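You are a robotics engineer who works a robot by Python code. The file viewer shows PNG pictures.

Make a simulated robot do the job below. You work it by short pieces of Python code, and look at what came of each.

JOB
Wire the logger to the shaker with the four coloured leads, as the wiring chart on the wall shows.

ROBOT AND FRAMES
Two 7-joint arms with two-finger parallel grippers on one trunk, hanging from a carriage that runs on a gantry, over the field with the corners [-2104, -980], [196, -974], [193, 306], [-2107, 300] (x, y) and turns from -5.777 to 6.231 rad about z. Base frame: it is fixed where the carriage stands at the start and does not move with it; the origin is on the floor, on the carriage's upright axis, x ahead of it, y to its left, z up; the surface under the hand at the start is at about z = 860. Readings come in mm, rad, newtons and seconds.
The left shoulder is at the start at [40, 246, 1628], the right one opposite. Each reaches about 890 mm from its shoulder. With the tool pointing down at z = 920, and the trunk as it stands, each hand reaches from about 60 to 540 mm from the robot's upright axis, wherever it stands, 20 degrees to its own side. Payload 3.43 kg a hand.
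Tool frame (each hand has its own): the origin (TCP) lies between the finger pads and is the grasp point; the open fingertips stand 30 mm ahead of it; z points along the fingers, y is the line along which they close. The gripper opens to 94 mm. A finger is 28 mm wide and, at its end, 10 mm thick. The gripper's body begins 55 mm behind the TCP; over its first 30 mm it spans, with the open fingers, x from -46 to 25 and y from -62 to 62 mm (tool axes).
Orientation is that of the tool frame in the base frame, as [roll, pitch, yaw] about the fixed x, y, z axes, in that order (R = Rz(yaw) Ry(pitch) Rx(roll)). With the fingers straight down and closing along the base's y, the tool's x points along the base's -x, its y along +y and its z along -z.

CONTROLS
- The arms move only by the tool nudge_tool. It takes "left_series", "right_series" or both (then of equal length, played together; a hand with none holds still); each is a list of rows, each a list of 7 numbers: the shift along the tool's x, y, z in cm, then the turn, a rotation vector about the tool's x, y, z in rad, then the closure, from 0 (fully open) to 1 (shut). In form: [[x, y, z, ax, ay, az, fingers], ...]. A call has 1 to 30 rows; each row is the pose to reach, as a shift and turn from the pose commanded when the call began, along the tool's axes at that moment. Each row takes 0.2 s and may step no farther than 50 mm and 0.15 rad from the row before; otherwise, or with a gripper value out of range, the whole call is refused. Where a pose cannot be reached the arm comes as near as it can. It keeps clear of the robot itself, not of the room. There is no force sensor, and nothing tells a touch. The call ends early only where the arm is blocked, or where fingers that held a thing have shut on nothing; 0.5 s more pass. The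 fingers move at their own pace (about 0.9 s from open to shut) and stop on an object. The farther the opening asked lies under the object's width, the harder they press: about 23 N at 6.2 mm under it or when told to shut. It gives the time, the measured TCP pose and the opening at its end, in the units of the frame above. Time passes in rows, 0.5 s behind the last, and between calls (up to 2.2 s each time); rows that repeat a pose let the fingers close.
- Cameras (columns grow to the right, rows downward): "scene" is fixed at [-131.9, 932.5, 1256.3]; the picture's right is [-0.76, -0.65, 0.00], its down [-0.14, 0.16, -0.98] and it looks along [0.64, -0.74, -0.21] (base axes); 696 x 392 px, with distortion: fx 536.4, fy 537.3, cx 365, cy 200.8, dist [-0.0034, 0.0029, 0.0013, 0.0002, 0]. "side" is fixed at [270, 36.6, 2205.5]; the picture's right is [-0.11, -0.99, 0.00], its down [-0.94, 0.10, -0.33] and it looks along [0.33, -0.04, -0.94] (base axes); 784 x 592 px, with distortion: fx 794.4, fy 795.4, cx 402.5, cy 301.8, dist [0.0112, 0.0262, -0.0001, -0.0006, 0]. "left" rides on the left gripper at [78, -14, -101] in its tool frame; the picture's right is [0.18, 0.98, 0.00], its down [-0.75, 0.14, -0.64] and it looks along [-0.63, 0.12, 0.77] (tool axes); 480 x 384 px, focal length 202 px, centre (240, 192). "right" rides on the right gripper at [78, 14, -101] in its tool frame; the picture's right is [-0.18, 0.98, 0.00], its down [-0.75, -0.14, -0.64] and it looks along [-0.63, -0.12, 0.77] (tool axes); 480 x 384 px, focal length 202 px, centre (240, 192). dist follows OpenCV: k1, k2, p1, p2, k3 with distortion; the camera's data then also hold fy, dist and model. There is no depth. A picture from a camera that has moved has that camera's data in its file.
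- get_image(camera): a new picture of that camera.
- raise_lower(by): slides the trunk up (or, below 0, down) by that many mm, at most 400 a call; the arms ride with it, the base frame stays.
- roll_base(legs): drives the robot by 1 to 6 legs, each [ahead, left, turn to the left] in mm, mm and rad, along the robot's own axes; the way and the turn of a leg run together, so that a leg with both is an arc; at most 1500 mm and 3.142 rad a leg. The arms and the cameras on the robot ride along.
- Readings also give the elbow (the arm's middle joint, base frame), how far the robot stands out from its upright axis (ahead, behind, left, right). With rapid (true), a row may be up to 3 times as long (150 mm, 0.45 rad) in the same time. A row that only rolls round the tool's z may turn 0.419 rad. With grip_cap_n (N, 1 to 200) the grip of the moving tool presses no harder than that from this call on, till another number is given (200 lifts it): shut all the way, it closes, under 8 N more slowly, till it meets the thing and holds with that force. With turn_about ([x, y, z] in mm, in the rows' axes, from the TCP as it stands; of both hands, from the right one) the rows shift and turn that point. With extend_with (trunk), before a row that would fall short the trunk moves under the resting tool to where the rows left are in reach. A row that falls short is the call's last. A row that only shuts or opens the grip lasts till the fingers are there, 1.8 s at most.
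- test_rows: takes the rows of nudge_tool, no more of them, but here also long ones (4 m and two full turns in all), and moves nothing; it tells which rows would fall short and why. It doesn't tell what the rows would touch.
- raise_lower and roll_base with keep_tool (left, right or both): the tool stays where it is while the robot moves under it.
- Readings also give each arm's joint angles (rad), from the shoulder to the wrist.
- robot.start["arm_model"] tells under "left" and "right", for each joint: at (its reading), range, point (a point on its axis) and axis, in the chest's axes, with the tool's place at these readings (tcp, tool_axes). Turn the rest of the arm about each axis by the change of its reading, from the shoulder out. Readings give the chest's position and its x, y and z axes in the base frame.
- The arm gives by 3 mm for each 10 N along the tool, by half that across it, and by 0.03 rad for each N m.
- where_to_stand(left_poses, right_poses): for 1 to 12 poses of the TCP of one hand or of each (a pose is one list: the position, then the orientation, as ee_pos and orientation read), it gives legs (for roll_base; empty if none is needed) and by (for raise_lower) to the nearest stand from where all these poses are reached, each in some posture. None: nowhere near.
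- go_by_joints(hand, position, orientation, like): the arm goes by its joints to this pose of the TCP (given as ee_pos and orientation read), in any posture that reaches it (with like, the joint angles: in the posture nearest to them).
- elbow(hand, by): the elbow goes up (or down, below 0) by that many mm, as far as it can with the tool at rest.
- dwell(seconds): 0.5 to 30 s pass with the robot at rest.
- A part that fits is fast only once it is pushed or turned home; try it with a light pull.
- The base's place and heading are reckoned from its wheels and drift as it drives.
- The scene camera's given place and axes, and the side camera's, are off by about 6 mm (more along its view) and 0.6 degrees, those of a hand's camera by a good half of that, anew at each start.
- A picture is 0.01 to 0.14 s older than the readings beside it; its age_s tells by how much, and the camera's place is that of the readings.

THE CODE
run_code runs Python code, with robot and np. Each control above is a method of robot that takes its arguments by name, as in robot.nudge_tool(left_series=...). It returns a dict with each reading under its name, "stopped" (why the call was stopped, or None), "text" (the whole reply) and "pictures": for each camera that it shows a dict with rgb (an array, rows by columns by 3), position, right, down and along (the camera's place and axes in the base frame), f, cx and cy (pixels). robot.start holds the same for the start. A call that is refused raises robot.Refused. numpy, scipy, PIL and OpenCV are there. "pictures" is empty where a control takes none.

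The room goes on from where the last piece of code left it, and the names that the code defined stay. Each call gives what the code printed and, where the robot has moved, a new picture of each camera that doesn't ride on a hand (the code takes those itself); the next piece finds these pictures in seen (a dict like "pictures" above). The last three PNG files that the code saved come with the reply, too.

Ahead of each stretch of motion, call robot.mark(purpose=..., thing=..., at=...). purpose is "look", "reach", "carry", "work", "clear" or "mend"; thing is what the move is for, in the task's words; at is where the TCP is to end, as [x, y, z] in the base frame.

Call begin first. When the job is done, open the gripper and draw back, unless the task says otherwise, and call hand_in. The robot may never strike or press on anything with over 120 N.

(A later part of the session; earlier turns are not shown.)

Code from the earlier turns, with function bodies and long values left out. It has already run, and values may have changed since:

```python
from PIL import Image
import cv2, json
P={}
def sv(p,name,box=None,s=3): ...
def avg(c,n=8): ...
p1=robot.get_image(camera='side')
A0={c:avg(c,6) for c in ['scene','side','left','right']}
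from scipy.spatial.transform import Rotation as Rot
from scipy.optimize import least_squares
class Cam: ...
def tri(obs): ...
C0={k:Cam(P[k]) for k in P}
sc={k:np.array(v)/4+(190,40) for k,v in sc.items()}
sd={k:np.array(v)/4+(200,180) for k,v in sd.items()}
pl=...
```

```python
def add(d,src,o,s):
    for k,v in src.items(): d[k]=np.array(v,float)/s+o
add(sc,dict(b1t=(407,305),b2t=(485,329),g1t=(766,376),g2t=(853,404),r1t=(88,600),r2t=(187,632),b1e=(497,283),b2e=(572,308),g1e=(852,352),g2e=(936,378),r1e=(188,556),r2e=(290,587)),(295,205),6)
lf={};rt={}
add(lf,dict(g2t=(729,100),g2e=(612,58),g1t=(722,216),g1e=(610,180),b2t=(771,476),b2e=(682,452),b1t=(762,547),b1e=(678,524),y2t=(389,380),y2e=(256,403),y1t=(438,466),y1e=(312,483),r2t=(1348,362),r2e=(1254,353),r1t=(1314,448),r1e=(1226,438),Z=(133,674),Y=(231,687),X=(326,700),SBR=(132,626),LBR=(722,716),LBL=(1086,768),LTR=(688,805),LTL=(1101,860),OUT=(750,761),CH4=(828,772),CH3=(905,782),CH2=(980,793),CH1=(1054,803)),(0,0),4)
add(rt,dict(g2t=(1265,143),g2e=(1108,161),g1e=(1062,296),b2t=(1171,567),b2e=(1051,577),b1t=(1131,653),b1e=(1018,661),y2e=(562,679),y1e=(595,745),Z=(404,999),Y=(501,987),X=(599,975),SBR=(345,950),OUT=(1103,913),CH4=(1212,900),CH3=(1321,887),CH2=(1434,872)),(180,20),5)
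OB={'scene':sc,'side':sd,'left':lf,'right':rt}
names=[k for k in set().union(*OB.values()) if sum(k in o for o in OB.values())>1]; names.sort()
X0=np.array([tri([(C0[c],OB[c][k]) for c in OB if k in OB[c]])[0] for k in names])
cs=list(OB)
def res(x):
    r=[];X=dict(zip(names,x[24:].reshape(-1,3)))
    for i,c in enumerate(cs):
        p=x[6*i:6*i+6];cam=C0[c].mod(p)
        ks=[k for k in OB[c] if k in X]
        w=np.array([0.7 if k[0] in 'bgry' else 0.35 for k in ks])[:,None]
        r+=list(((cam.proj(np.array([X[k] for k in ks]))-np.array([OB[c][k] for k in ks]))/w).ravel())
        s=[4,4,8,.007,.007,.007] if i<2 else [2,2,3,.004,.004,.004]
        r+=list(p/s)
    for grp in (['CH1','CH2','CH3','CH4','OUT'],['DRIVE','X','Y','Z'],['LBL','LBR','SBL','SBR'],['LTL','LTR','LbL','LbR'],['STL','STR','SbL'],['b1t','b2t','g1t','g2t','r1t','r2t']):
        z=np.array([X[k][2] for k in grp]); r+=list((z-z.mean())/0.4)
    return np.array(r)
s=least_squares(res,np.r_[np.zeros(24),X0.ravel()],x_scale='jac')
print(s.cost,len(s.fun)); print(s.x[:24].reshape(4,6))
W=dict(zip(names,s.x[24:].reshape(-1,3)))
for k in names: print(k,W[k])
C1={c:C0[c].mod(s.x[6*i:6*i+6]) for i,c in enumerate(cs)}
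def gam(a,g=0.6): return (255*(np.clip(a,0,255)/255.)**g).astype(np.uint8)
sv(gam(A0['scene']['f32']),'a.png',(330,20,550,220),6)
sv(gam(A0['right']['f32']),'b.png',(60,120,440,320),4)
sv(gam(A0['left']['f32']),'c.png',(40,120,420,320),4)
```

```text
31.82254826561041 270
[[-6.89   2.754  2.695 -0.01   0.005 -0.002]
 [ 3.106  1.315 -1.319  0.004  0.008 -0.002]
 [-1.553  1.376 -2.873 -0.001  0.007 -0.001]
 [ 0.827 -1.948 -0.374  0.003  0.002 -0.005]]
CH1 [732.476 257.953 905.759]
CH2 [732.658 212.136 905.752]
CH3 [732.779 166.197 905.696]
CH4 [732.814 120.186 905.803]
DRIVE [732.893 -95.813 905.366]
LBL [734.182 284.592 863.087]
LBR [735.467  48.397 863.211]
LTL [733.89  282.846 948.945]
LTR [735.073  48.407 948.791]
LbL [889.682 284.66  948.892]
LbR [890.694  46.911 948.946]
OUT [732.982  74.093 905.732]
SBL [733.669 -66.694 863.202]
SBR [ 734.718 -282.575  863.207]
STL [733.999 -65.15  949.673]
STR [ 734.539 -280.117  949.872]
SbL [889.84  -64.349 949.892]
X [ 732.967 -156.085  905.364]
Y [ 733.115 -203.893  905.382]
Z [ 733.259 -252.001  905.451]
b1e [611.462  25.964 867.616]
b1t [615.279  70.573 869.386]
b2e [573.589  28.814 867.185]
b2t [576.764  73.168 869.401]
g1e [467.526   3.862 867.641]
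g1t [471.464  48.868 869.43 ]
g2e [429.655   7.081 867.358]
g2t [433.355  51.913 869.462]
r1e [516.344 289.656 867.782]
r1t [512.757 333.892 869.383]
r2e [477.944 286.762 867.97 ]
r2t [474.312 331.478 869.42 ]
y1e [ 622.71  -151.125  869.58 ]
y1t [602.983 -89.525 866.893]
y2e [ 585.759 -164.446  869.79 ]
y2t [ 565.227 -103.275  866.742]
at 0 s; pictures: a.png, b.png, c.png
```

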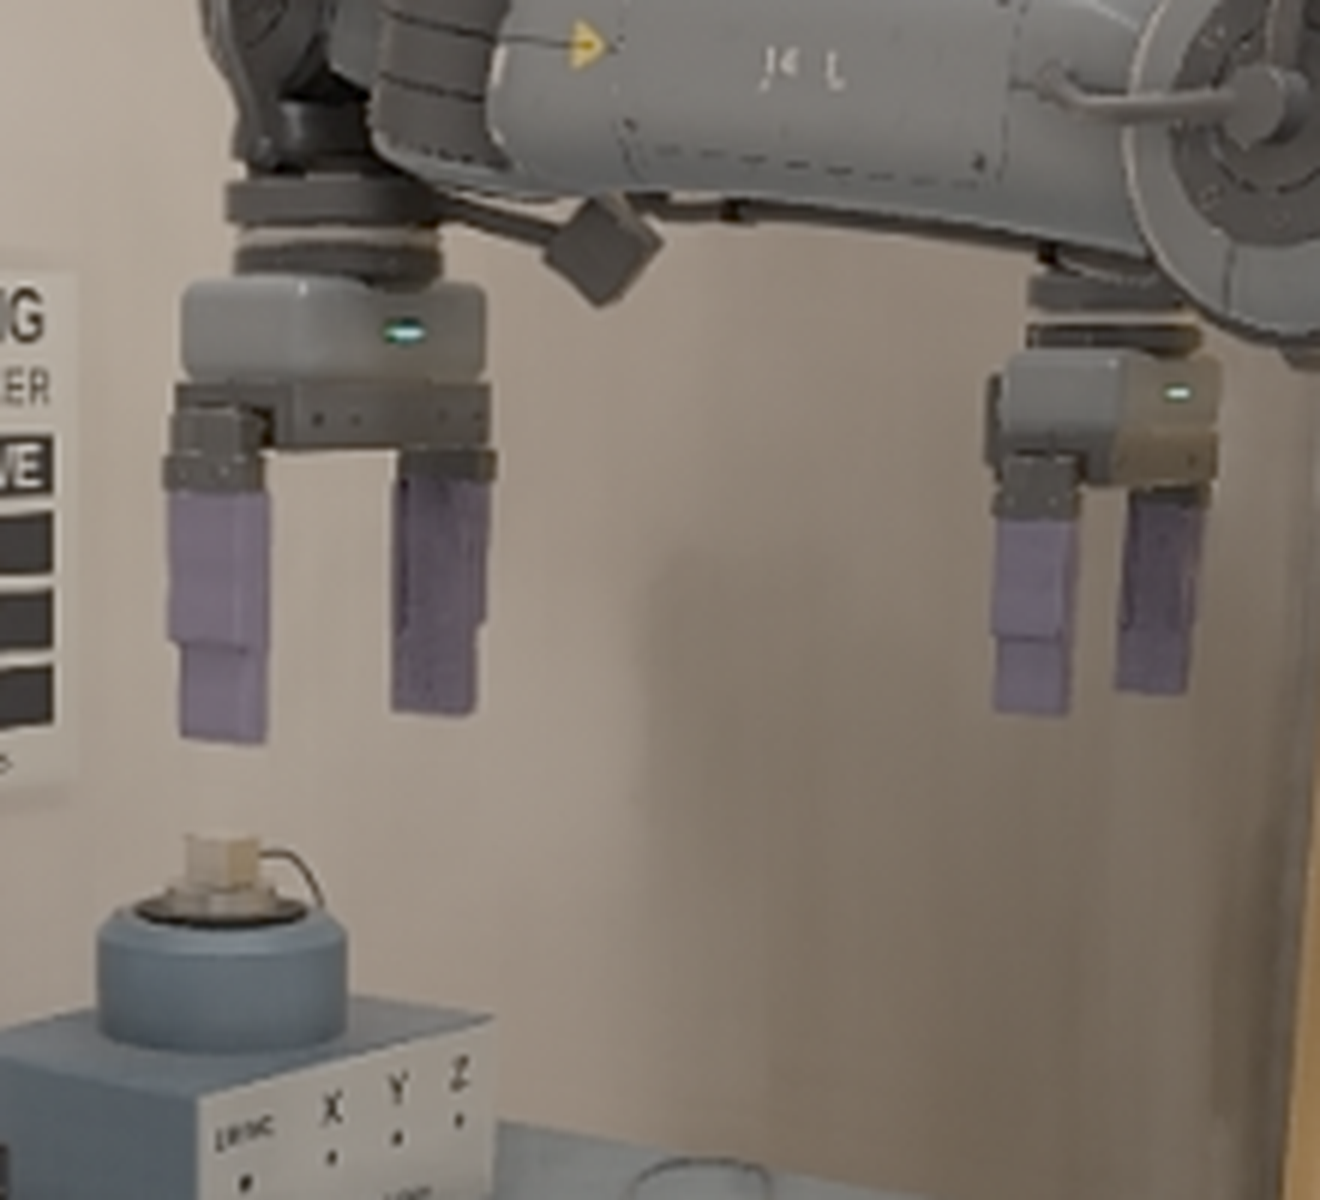

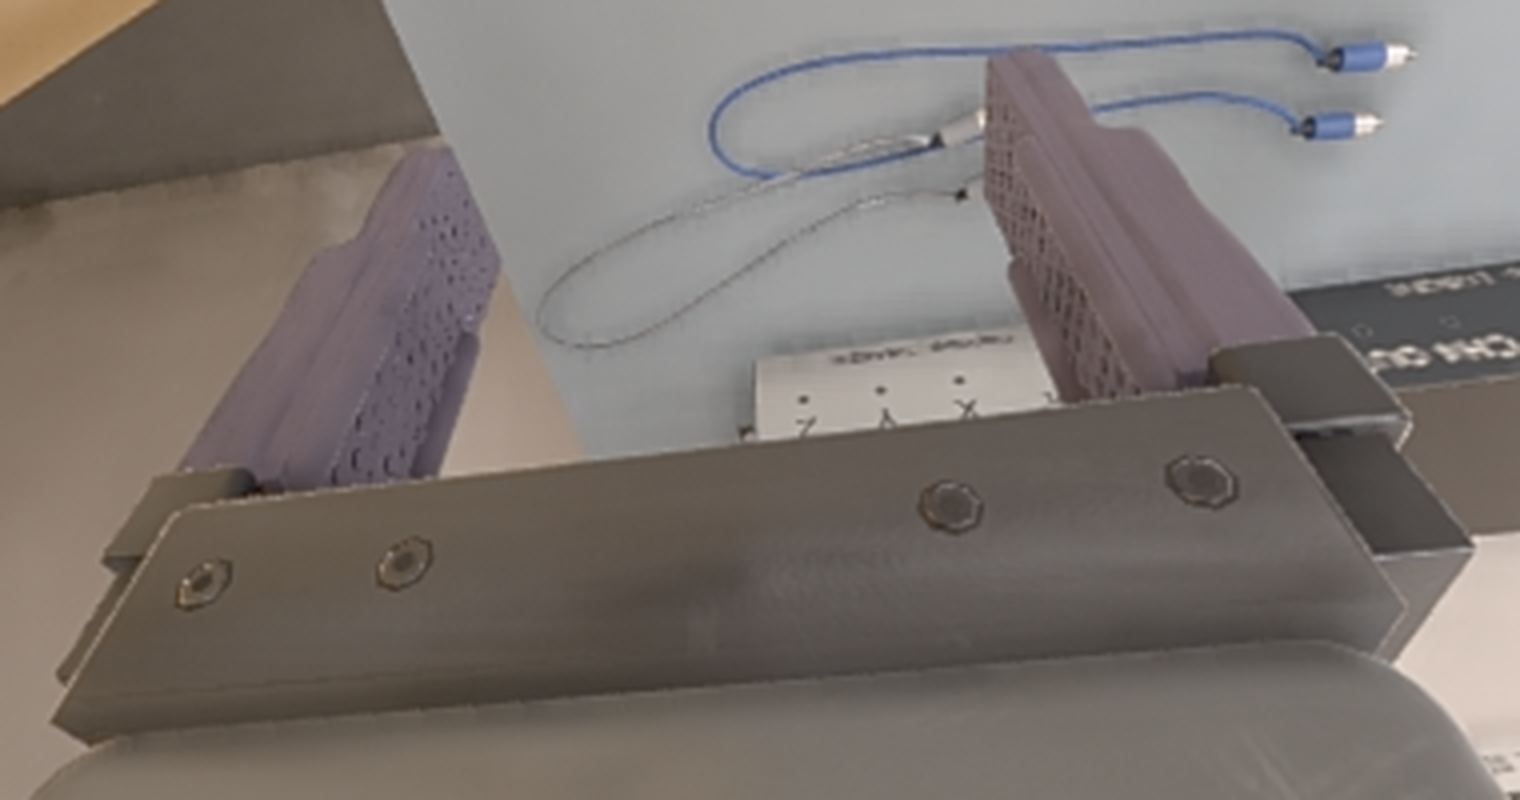

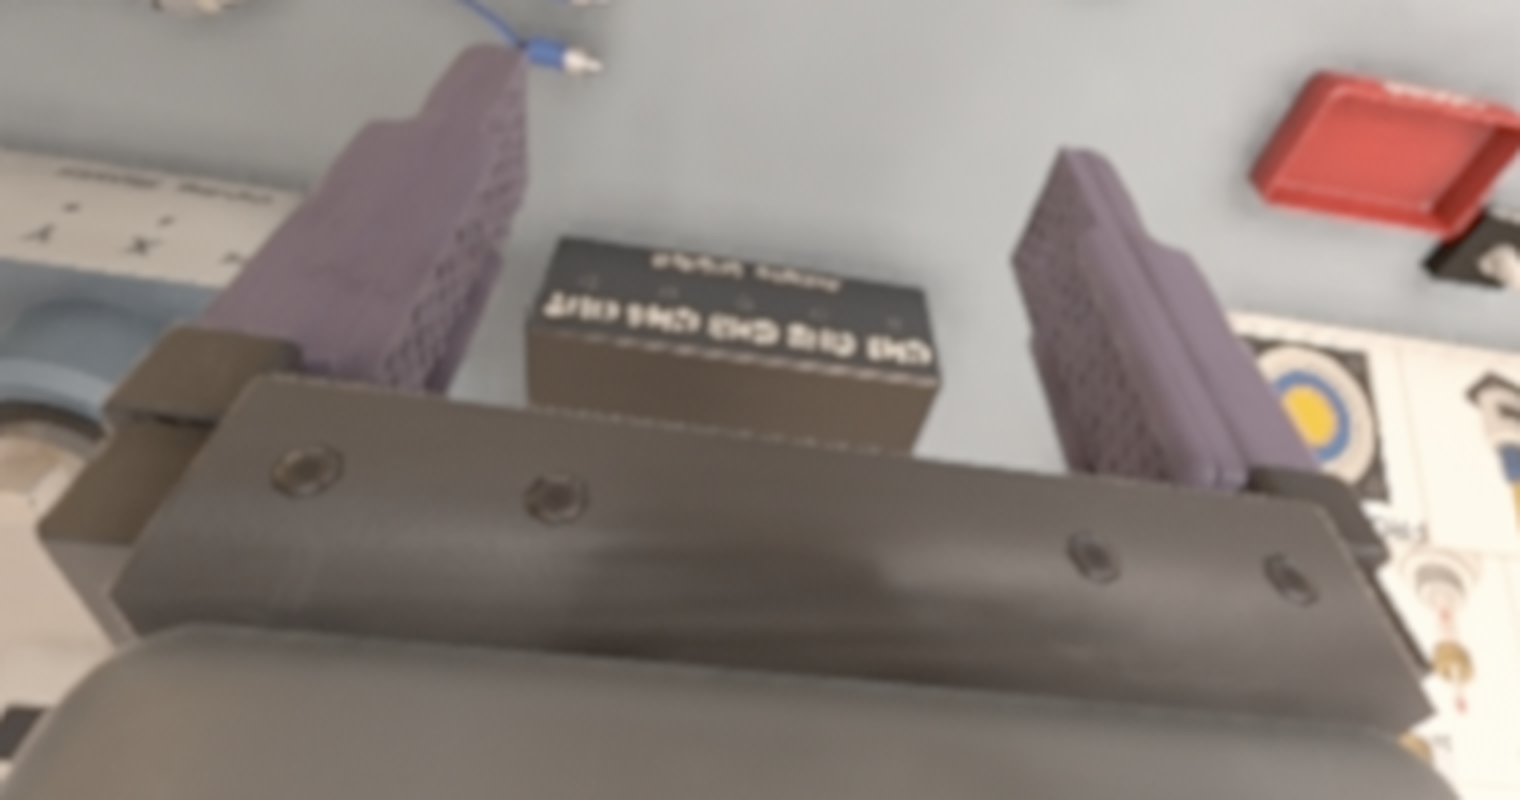

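```python
AM=robot.start['arm_model']['right']
qa=np.array(AM['at']);rng=np.array(AM['range']);pts=np.array(AM['point']);axs=np.array(AM['axis']);axs/=np.linalg.norm(axs,axis=1)[:,None]
def fk(q):
    R=np.eye(3);t=np.zeros(3);J=[]
    for i in range(7):
        J.append(R@pts[i]+t)
        Ri=Rot.from_rotvec(axs[i]*(q[i]-qa[i])).as_matrix()
        t=t+R@(pts[i]-Ri@pts[i]);R=R@Ri
    return R@np.array(AM['tcp'])+t,R@np.array(AM['tool_axes']).T,np.array(J)
def Rz(a): return Rot.from_euler('z',a).as_matrix()
RD=np.diag([-1.,1,-1])
def Rtool(head,tilt):  # head: heading of tool -x ; tilt: fingers lean toward heading
    return Rz(head)@Rot.from_euler('y',-tilt).as_matrix()@RD
print(Rtool(0,0.15))
def ik(p,R,base,d):
    Rb=Rz(base[2]);pc=Rb.T@(np.array(p)-[base[0],base[1],1628-d]);Rc=Rb.T@R
    def f(q):
        a,b,_=fk(q);return np.r_[a-pc,200*Rot.from_matrix(b.T@Rc).as_rotvec(),0.3*((q-rng.mean(1))/(np.ptp(rng,axis=1)/2))**3,0.1*(q-qa)[:3]]
    s=least_squares(f,qa,bounds=(rng[:,0],rng[:,1]));return s.x,np.linalg.norm(s.fun[:6])
T=0.14
poses=[((617,-135,893),1.89),((580,-148,893),1.89),((612,38,893),1.49),((430,19,893),1.49),((515,302,893),1.65),((477,299,893),1.65),((712,-252,930),0),((712,-96,930),0),((712,74,930),0),((712,258,930),0),((600,0,1020),0.8)]
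for base,d in [((100,190,0.5),140),((120,160,0.5),150),((150,170,0.4),150),((150,200,0.3),160)]:
    print(base,d)
    for p,h in poses:
        q,e=ik(p,Rtool(h,T),base,d);print('  ',p,q,round(e,2),Rz(base[2])@fk(q)[2][3]+[base[0],base[1],1628-d])
# cylinder
X,e=tri([(C1['scene'],np.array((222,908))/6+(330,20)),(C1['side'],np.array((1137,170))/4+(200,180))]);print('cyl top',X,e)
print('radius',(346-98)/12/536.4*((X-C1['scene'].t)@C1['scene'].R[:,2]))
for z in (950,990,995,1000,1005): 
    v=C1['scene'].t-X; v[2]=0; v/=np.linalg.norm(v); print(z,(C1['scene'].proj([*(X+v*56)[:2],z])-(330,20))*6)
```

```text
[[-0.989  0.     0.149]
 [ 0.     1.     0.   ]
 [-0.149  0.    -0.989]]
(100, 190, 0.5) 140
   (617, -135, 893) [ 0.097  0.074  1.092  1.321 -0.869 -1.527 -1.614] 0.0 [ 319.53   -30.767 1155.199]
   (580, -148, 893) [ 0.066 -0.007  1.193  1.425 -0.869 -1.557 -1.71 ] 0.0 [ 295.736  -14.077 1150.557]
   (612, 38, 893) [-0.009  0.003  0.619  1.466 -0.954 -1.389 -0.663] 0.0 [ 281.942  -12.995 1149.077]
   (430, 19, 893) [-0.406  0.961 -0.466  1.928 -0.712 -0.708  0.542] 0.0 [ 333.752 -270.06  1288.055]
   (515, 302, 893) [ 0.114  0.098 -0.311  1.382 -0.864 -1.263  0.007] 0.0 [ 324.377    4.98  1155.551]
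   (477, 299, 893) [ 0.036  0.114 -0.365  1.48  -0.842 -1.277  0.051] 0.0 [ 302.645  -11.217 1151.446]
   (712, -252, 930) [ 0.094  0.439  0.942  1.045 -0.806 -1.235  0.303] 0.0 [ 373.524 -131.338 1195.163]
   (712, -96, 930) [ 0.077  0.259  0.678  1.314 -0.812 -1.324  0.614] 0.0 [ 346.846  -76.196 1168.39 ]
   (712, 74, 930) [ 0.155  0.24   0.237  1.33  -0.769 -1.338  1.003] 0.0 [ 365.92   -45.267 1169.34 ]
   (712, 258, 930) [ 0.46   0.177 -0.249  1.03  -0.659 -1.275  1.313] 0.0 [ 432.527   31.71  1201.525]
   (600, 0, 1020) [-0.146 -0.003  0.341  1.969  0.727 -1.765 -1.346] 0.0 [ 240.073  -24.821 1148.523]
(120, 160, 0.5) 150
   (617, -135, 893) [ 0.083 -0.047  1.098  1.473 -0.83  -1.584 -1.651] 0.0 [ 315.9    -26.904 1140.648]
   (580, -148, 893) [ 0.055 -0.124  1.193  1.568 -0.837 -1.601 -1.74 ] 0.0 [ 293.262  -10.871 1139.396]
   (612, 38, 893) [-0.046 -0.059  0.572  1.559 -0.944 -1.428 -0.625] 0.0 [ 280.824  -28.98  1137.979]
   (430, 19, 893) [-0.385  0.905 -0.493  1.985 -0.747 -0.808  0.583] 0.0 [ 346.101 -290.134 1262.874]
   (515, 302, 893) [ 0.135  0.065 -0.379  1.386 -0.855 -1.294  0.07 ] 0.0 [ 343.489  -10.496 1146.198]
   (477, 299, 893) [ 0.061  0.081 -0.438  1.479 -0.826 -1.311  0.108] 0.0 [ 322.835  -25.91  1141.625]
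   (712, -252, 930) [ 0.082  0.294  1.013  1.248 -0.8   -1.356  0.266] 0.0 [ 369.702 -124.873 1163.885]
   (712, -96, 930) [ 0.046  0.166  0.682  1.449 -0.808 -1.398  0.623] 0.0 [ 343.943  -83.957 1148.597]
   (712, 74, 930) [ 0.128  0.186  0.209  1.418 -0.757 -1.402  1.034] 0.0 [ 370.116  -62.6   1152.929]
   (712, 258, 930) [ 0.461  0.139 -0.285  1.067 -0.675 -1.321  1.381] 0.0 [ 446.412   14.231 1189.727]
   (600, 0, 1020) [-0.209  0.026  0.22   2.049  0.728 -1.779 -1.214] 0.0 [ 245.36   -69.915 1140.547]
(150, 170, 0.4) 150
   (617, -135, 893) [ 0.062 -0.083  1.005  1.508 -0.832 -1.588 -1.656] 0.0 [ 316.855  -24.669 1139.922]
   (580, -148, 893) [ 0.028 -0.156  1.099  1.599 -0.841 -1.601 -1.745] 0.0 [ 294.731   -8.641 1139.576]
   (612, 38, 893) [-0.077 -0.065  0.457  1.586 -0.941 -1.427 -0.615] 0.0 [ 281.197  -33.025 1137.901]
   (430, 19, 893) [-0.37   0.852 -0.517  1.995 -0.77  -0.862  0.495] 0.0 [ 323.293 -289.767 1249.306]
   (515, 302, 893) [ 0.129  0.048 -0.499  1.399 -0.832 -1.3    0.07 ] 0.0 [ 348.381  -14.92  1145.229]
   (477, 299, 893) [ 0.058  0.072 -0.562  1.49  -0.795 -1.317  0.102] 0.0 [ 328.232  -30.435 1141.026]
   (712, -252, 930) [ 0.097  0.25   0.93   1.294 -0.805 -1.373  0.257] 0.0 [ 370.707 -121.442 1159.327]
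   (712, -96, 930) [ 0.04   0.139  0.585  1.485 -0.813 -1.407  0.628] 0.0 [ 343.92   -84.707 1146.192]
   (712, 74, 930) [ 0.123  0.162  0.102  1.45  -0.751 -1.412  1.04 ] 0.0 [ 371.336  -66.571 1150.525]
   (712, 258, 930) [ 0.455  0.09  -0.385  1.093 -0.683 -1.333  1.404] 0.0 [ 450.9      9.471 1186.647]
   (600, 0, 1020) [-0.233  0.044  0.105  2.075  0.719 -1.772 -1.188] 0.0 [ 245.782  -76.388 1141.646]
(150, 200, 0.3) 160
   (617, -135, 893) [ 0.111 -0.045  0.927  1.459 -0.797 -1.617 -1.708] 0.0 [ 317.676  -15.935 1132.643]
   (580, -148, 893) [ 0.069 -0.115  1.017  1.558 -0.788 -1.637 -1.809] 0.0 [ 295.238    0.201 1130.355]
   (612, 38, 893) [-0.027 -0.099  0.455  1.575 -0.871 -1.489 -0.78 ] 0.0 [ 273.278    1.068 1128.902]
   (430, 19, 893) [-0.29   0.889 -0.539  1.994 -0.873 -0.822  0.508] 0.0 [ 298.676 -276.549 1243.893]
   (515, 302, 893) [ 0.093  0.007 -0.464  1.437 -0.833 -1.36  -0.057] 0.0 [ 314.174    5.32  1133.211]
   (477, 299, 893) [ 0.013  0.035 -0.523  1.534 -0.79  -1.374 -0.038] 0.0 [ 289.916  -10.598 1129.271]
   (712, -252, 930) [ 0.181  0.303  0.82   1.204 -0.792 -1.371  0.234] 0.0 [ 371.79  -117.693 1160.494]
   (712, -96, 930) [ 0.118  0.149  0.529  1.429 -0.793 -1.429  0.555] 0.0 [ 343.64   -66.929 1140.883]
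   (712, 74, 930) [ 0.178  0.14   0.073  1.417 -0.754 -1.431  0.966] 0.0 [ 361.757  -44.149 1143.734]
   (712, 258, 930) [ 0.481  0.058 -0.412  1.083 -0.714 -1.342  1.368] 0.0 [ 437.085   23.493 1180.729]
   (600, 0, 1020) [-0.169  0.056  0.089  2.044  0.657 -1.811 -1.209] 0.0 [ 242.562  -51.914 1129.497]
cyl top [ 812.744 -173.185 1006.508] [array([-0.14 , -0.037]), array([0.16 , 0.177])]
radius 56.66782024784587
950 [ 220.552 1054.819]
990 [220.919 966.077]
995 [220.965 954.908]
1000 [221.011 943.722]
1005 [221.058 932.519]
at 0 s; pictures: none, as the robot has not moved
```

```python
for nm,a,b in [('stylus tip',(111,291),(11,387)),('board TR',(131,148),(76,197)),('board BR',(183,298),(128,342)),('tray',(243,307),(135,432))]:
    print(nm,tri([(C1['scene'],np.array(a,float)),(C1['side'],np.array(b,float))]))
base=(160,185,0.45);d=120
im=cv2.resize(P['scene']['rgb'],None,fx=2,fy=2)
im2=cv2.resize(P['side']['rgb'],None,fx=1.5,fy=1.5)
def ball(p,r):
    for I,c,s_ in ((im,C1['scene'],2),(im2,C1['side'],1.5)):
        uv=c.proj(p)*s_; z=(p-c.t)@c.R[:,2]
        cv2.circle(I,tuple(int(v) for v in uv),int(r/z*c.K[0,0]*s_),(255,255,0),1)
Tb=lambda p: Rz(base[2])@np.array(p,float)+[base[0],base[1],-d]
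for u in np.linspace(0,1,7): ball(Tb((1-u)*np.array([142,227,1303])+u*np.array([493,151,1361])),52)
for z,r in [(1290,45),(1240,55),(1190,55)]: ball(Tb([493,151,z]),r)
print(Tb([493,151,1141]))
q,e=ik((712,74,930),Rtool(0,.09),base,d);J=fk(q)[2]@Rz(base[2]).T+[base[0],base[1],1628-d]
for a,b in [(1,3),(3,5)]:
    for u in np.linspace(0,1,6): ball(J[a]*(1-u)+J[b]*u,55)
Image.fromarray(im).save('a.png');Image.fromarray(im2).save('b.png')
for p,h in poses:
    q,e=ik(p,Rtool(h,.09),base,d);print('  ',p,q,round(e,2))
print(ik((431,-249,1031),RD,base,d))
```

```text
stylus tip (array([632.066, 615.453, 949.764]), [array([1.202, 0.435]), array([-1.027, -0.565])])
board TR (array([ 865.558,  453.583, 1124.571]), [array([0.43 , 0.215]), array([-0.523, -0.307])])
board BR (array([714.968, 456.648, 865.278]), [array([0.163, 0.056]), array([-0.145, -0.106])])
tray (array([552.958, 439.914, 888.072]), [array([2.435, 0.74 ]), array([-1.929, -1.613])])
[ 538.241  535.406 1021.   ]
   (617, -135, 893) [-0.067  0.025  0.943  1.431 -0.952 -1.41  -1.443] 0.0
   (580, -148, 893) [-0.113 -0.045  1.032  1.51  -0.989 -1.415 -1.496] 0.0
   (612, 38, 893) [-0.161  0.116  0.328  1.534 -0.973 -1.269 -0.394] 0.0
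   (430, 19, 893) [-0.409  0.877 -0.587  1.93  -0.6   -0.851  0.433] 0.0
   (515, 302, 893) [ 0.11   0.123 -0.56   1.383 -0.761 -1.254  0.1  ] 0.0
   (477, 299, 893) [ 0.052  0.15  -0.63   1.464 -0.725 -1.267  0.145] 0.0
   (712, -252, 930) [ 0.035  0.321  0.952  1.176 -0.821 -1.297  0.286] 0.0
   (712, -96, 930) [-0.004  0.179  0.64   1.408 -0.841 -1.351  0.644] 0.0
   (712, 74, 930) [ 0.073  0.186  0.174  1.405 -0.786 -1.364  1.048] 0.0
   (712, 258, 930) [ 0.39   0.125 -0.313  1.09  -0.691 -1.301  1.385] 0.0
   (600, 0, 1020) [-0.285  0.006  0.182  2.036  0.762 -1.719 -1.273] 0.0
(array([-0.371, -0.227,  1.024,  2.11 ,  0.927, -1.825, -1.488]), np.float64(0.0005328847521735261))
at 0 s; pictures: a.png, b.png
```

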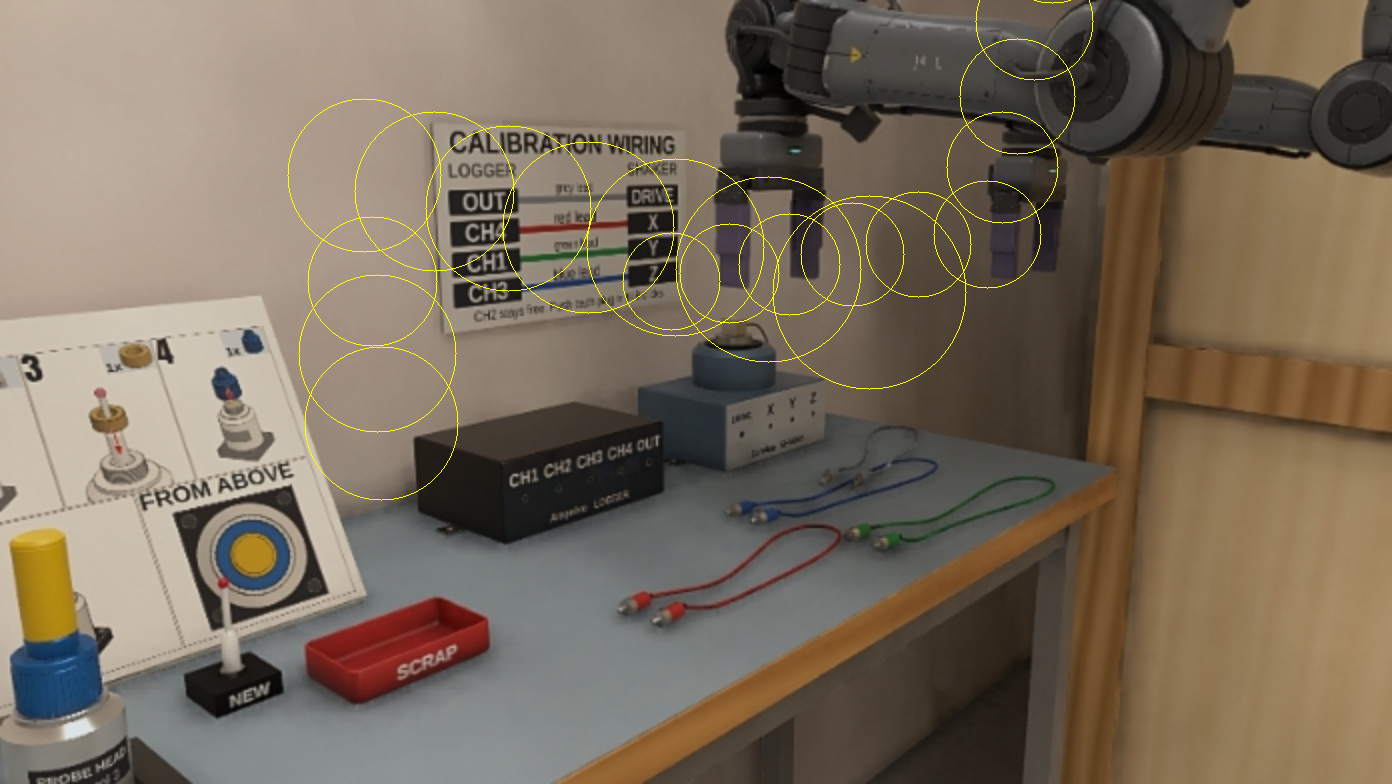

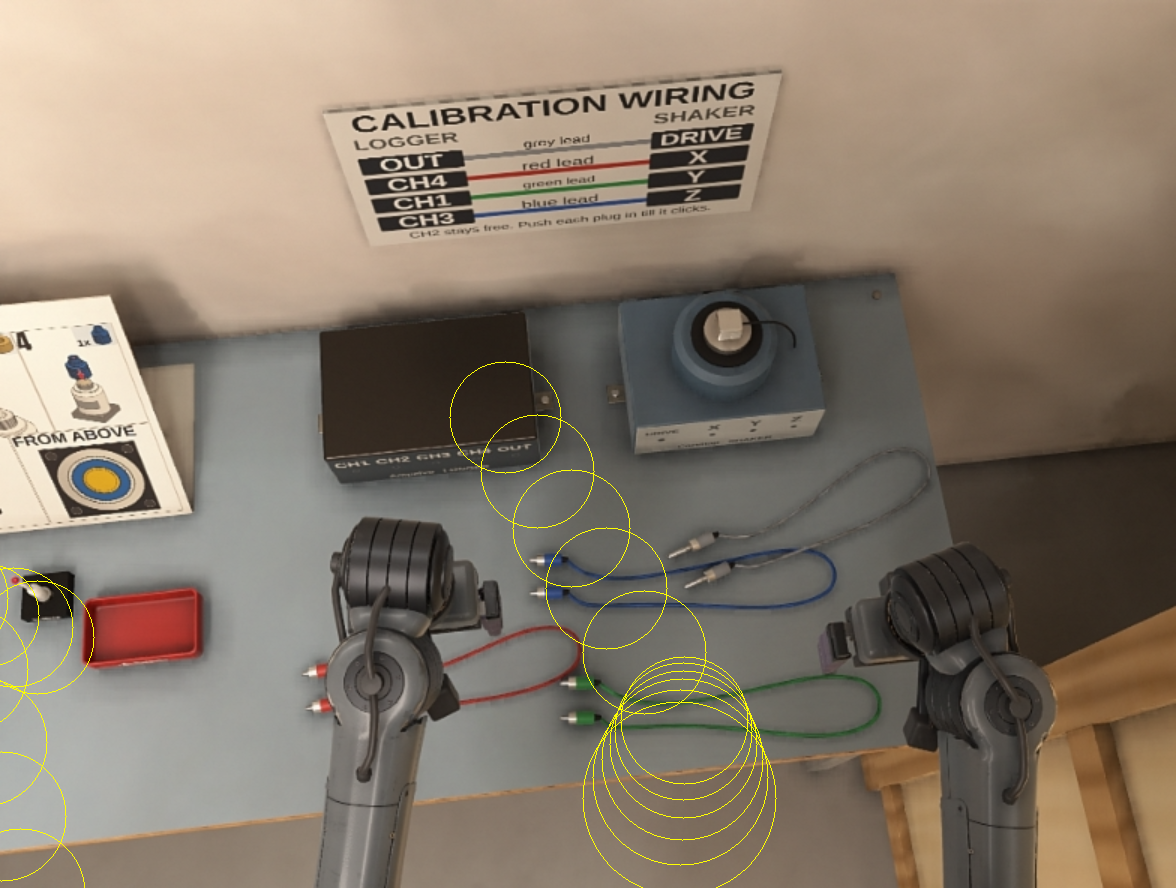

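```python
def pose(r): return np.array(r['right_ee_pos'],float),Rot.from_euler('xyz',r['right_orientation']).as_matrix()
V=[]  # views of right camera
def snap(r,n=4):
    global last
    last=r
    a=avg('right',n);p,R=pose(r)
    V.append(dict(img=a,cam=Cam(a),p=p,R=R,w=r['right_gripper_width'],q=r['right_joint angles'],chest=r['chest position'],obs={}))
    return len(V)-1
def brief(r):
    print('t',r['clock'],'stop',r['stopped'],'p',r['right_ee_pos'],'o',r['right_orientation'],'w',r['right_gripper_width'],'q',r['right_joint angles'],'chest',r['chest position'])
p_,R_=pose(robot.start)
V.append(dict(img=A0['right'],cam=C0['right'],p=p_,R=R_,w=93.7,obs=rt))
robot.mark(purpose='reach',thing='grey lead',at=[656,148,1031])
r=robot.roll_base(legs=[[198,146,0.45]]);print(r['text']);snap(r)
r=robot.raise_lower(by=-120);print(r['text']);snap(r)
for v in V: print(v['R'].T@(v['cam'].t-v['p']),Rot.from_matrix(v['R'].T@v['cam'].R).as_rotvec()*1000)
sv(V[1]['img'],'a.png',(60,20,440,260),4)
sv(V[2]['img'],'b.png',(60,20,440,260),4)
```

```text
clock: 2.1
left_ee_pos: [534.9, 538.3, 1170.4]
left_orientation: [-3.14, -0.001, -2.688]
left_gripper_width: 94.1
left_joint angles: [0.216, -0.044, -0.202, 1.593, 0.009, -1.813, 0.199]
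left_elbow: [189.3, 450.7, 1302.4]
right_ee_pos: [654.1, 151.6, 1151.3]
right_orientation: [-3.141, 0.0, -2.688]
right_gripper_width: 93.7
right_joint angles: [0.026, -0.099, 0.171, 1.784, -0.442, -1.813, 0.262]
right_elbow: [321.5, 28.3, 1293.7]
trunk travel left (down, up): [-781.0, 0.0]
robot x, y, heading: [157.4, 186.6, 0.453]
stands out: [539.0, 94.0, 306.0, 317.0]
chest position: [157.8, 186.7, 1628.0]
chest axes: [[0.899, 0.438, 0.0], [-0.438, 0.899, 0.0001], [0.0, -0.0001, 1.0]]
clock: 4.1
left_ee_pos: [534.8, 539.8, 1051.3]
left_orientation: [-3.14, -0.001, -2.688]
left_gripper_width: 94.1
left_joint angles: [0.216, -0.042, -0.204, 1.595, 0.01, -1.815, 0.197]
left_elbow: [188.0, 453.4, 1182.1]
right_ee_pos: [655.9, 152.8, 1032.1]
right_orientation: [-3.141, 0.0, -2.688]
right_gripper_width: 93.7
right_joint angles: [0.024, -0.099, 0.169, 1.785, -0.436, -1.813, 0.258]
right_elbow: [324.3, 24.2, 1169.6]
trunk travel left (down, up): [-661.0, 120.0]
robot x, y, heading: [157.8, 187.1, 0.453]
stands out: [539.0, 94.0, 306.0, 316.0]
chest position: [158.8, 186.9, 1508.7]
chest axes: [[0.8988, 0.4384, 0.0], [-0.4384, 0.8988, 0.0], [0.0, 0.0, 1.0]]
[  78.707   12.193 -101.507] [-506.019 -608.928 1677.461]
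[  77.339   14.502 -101.509] [-506.324 -609.111 1678.047]
[  79.656   13.63  -100.708] [-505.493 -608.525 1678.141]
at 4 s; pictures: scene, side, a.png, b.png
```

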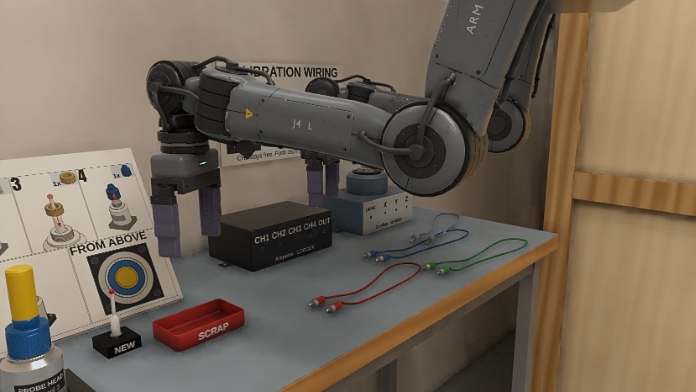

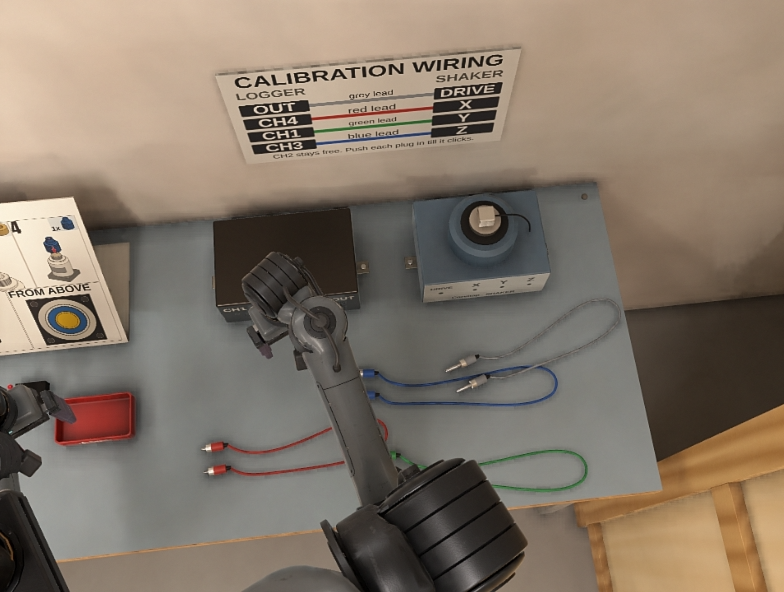

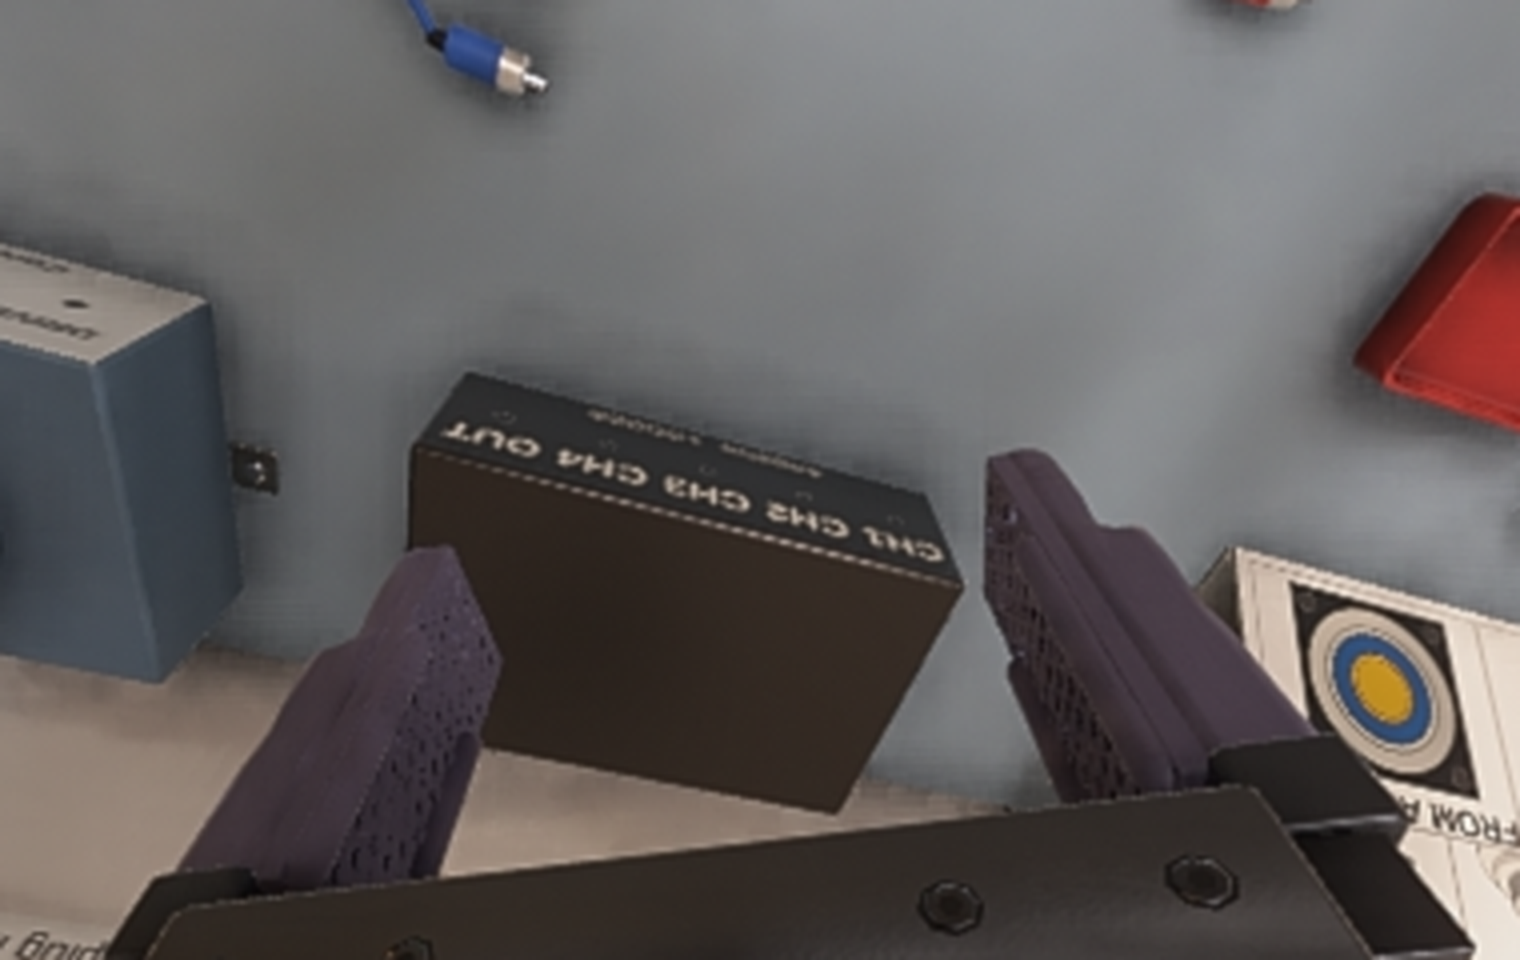

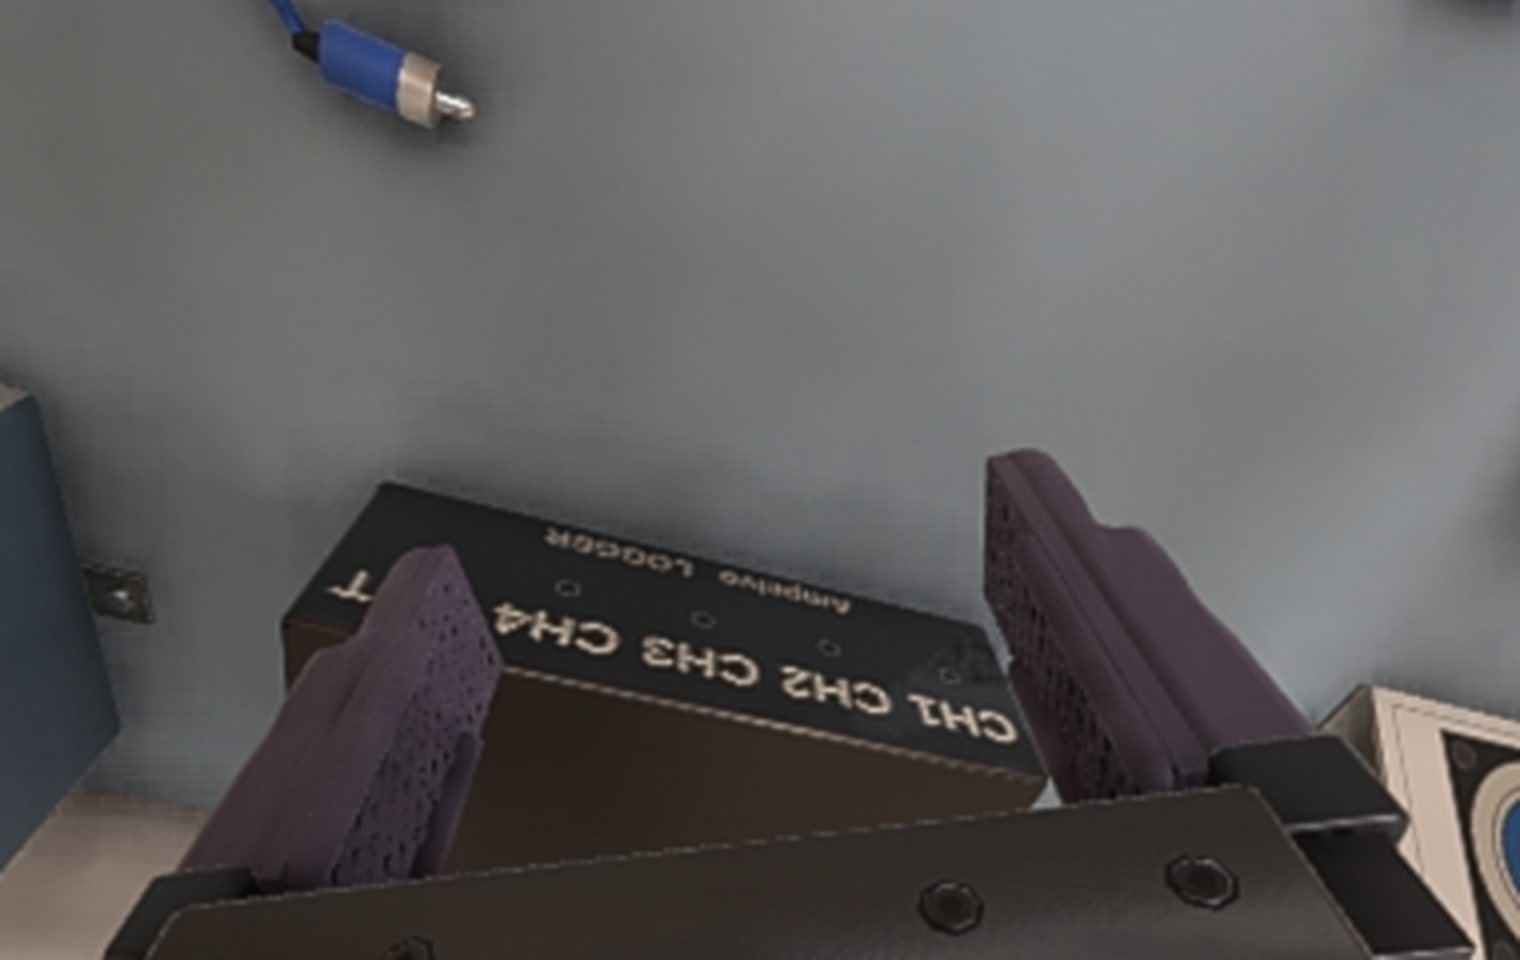

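```python
from scipy.interpolate import PchipInterpolator
from scipy.spatial.transform import Slerp
M0=Cam(); M0.K=V[0]['cam'].K; M0.d=np.zeros(5); M0.t=np.array([78.4,13.7,-101.1]); M0.R=Rot.from_rotvec([-.50595,-.60885,1.6779]).as_matrix()
for uv,y in [((988,58),47),((985,195),47),((449,146),-47),((502,262),-47)]:
    print(M0.plane(np.array(uv)/4+(60,120),y,1))
CMD=dict(p=np.array([655.2,152.3,1031.5]),R=pose(last)[1],g=0.0)
def gw(w): return 1-w/94.
def mkrows(ps,Rs,gs):
    return [[*(CMD['R'].T@(p-CMD['p'])/10),*Rot.from_matrix(CMD['R'].T@R).as_rotvec(),float(g)] for p,R,g in zip(ps,Rs,gs)]
def plan(via,R1=None,g=None,step=42,astep=0.14,rs=(0,1),gs=(0,0.6),nmin=1):
    Q=np.array([CMD['p']]+[np.array(v,float) for v in via]); R1=CMD['R'] if R1 is None else R1
    d=np.maximum(np.linalg.norm(np.diff(Q,axis=0),axis=1),1e-3)**0.7; u=np.r_[0,np.cumsum(d)];u/=u[-1]
    f=PchipInterpolator(u,Q); s=np.linspace(0,1,400)
    rv=Rot.from_matrix(R1@CMD['R'].T).as_rotvec(); fr=lambda s:np.clip((s-rs[0])/(rs[1]-rs[0]),0,1)
    c=np.maximum(np.linalg.norm(np.diff(f(s),axis=0),axis=1)/step,np.diff(fr(s))*np.linalg.norm(rv)/astep)+1e-9
    c=np.r_[0,np.cumsum(c)]
    n=nmin
    while True:
        w=np.minimum(1,np.minimum((np.arange(n)+1)*0.5,(n-np.arange(n))*0.36)) 
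        if w.sum()>=c[-1]: break
        n+=1
    ss=np.interp(np.cumsum(w)/w.sum()*c[-1],c,s)
    g=CMD['g'] if g is None else g
    return list(f(ss)),[Rot.from_rotvec(rv*fr(x)).as_matrix()@CMD['R'] for x in ss],[CMD['g']+(g-CMD['g'])*np.clip((x-gs[0])/(gs[1]-gs[0]),0,1) for x in ss]
LOG=[]
def run(pl,**kw):
    rows=[[float(x) for x in r] for r in mkrows(*pl)]
    r=robot.nudge_tool(right_series=rows,**kw)
    CMD.update(p=np.array(pl[0][-1]),R=pl[1][-1],g=pl[2][-1])
    i=snap(r);v=V[i];v['cmd']=dict(CMD);brief(r)
    pc=v['cam'].t-v['R']@M0.t
    print(' view',i,'rows',len(rows),'err ee',v['p']-CMD['p'],'cam',pc-CMD['p'],'rot mrad',1000*Rot.from_matrix(v['R']@CMD['R'].T).as_rotvec())
    if r['stopped']: print(r['text'])
    return r
def test(pl): 
    r=robot.test_rows(right_series=[[float(x) for x in r] for r in mkrows(*pl)]);print(r['text']);return r
TILT=0.09
G=np.array([0,0,25.])
Rg=Rtool(1.88,TILT); pg=np.array([618.2,-137.1,869.5])-Rg@G
pl=plan([pg+[0,-3,42]],Rg,gw(30));print(len(pl[0]))
test(pl)
```

```text
[14.175 47.    26.412]
[-13.156  47.     26.081]
[ 15.704 -47.     25.289]
[-10.841 -47.     25.184]
12
every row is in reach
at 4 s; pictures: scene, side
```

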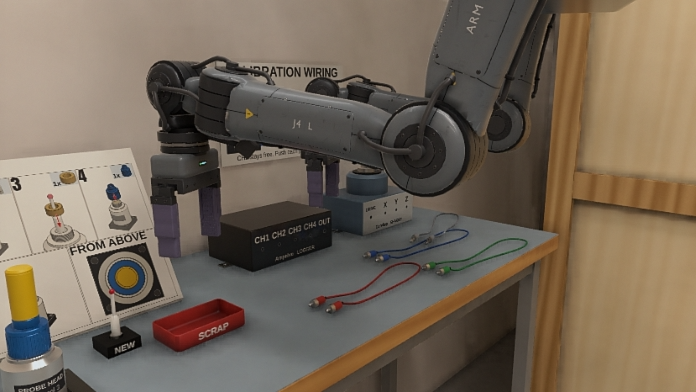

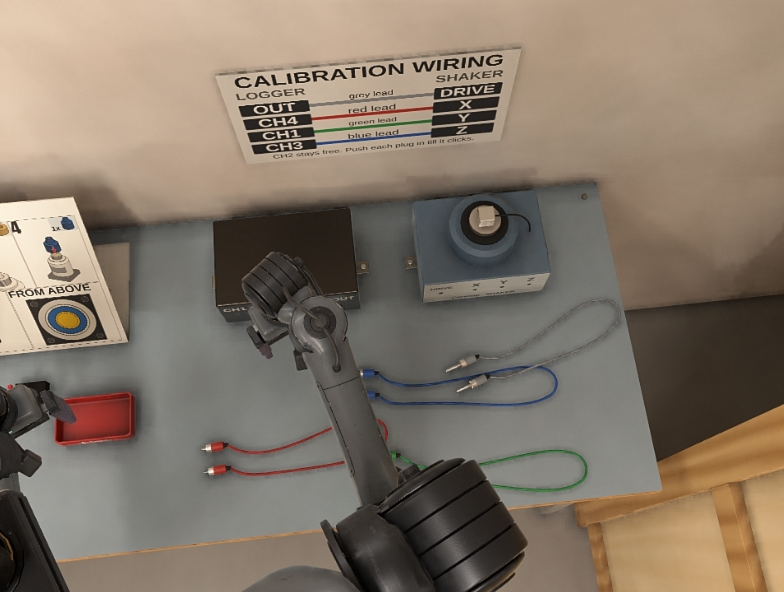

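```python
robot.mark(purpose='reach',thing='grey lead',at=pg.round().tolist())
r=run(pl)
sv(V[-1]['img'],'a.png',None,3)
sv(V[-1]['img'],'b.png',(160,60,320,220),8)
```

```text
t 7.6 stop None p [617.5, -142.8, 935.8] o [3.14, 0.091, -1.265] w 30.6 q [0.068, -0.054, 1.169, 1.534, -1.152, -1.613, -1.436] chest [158.7, 186.9, 1508.7]
 view 3 rows 12 err ee [-1.384 -0.56  -0.599] cam [-3.044 -0.767  0.422] rot mrad [ 0.473  1.814 -3.263]
at 8 s; pictures: scene, side, a.png, b.png
```

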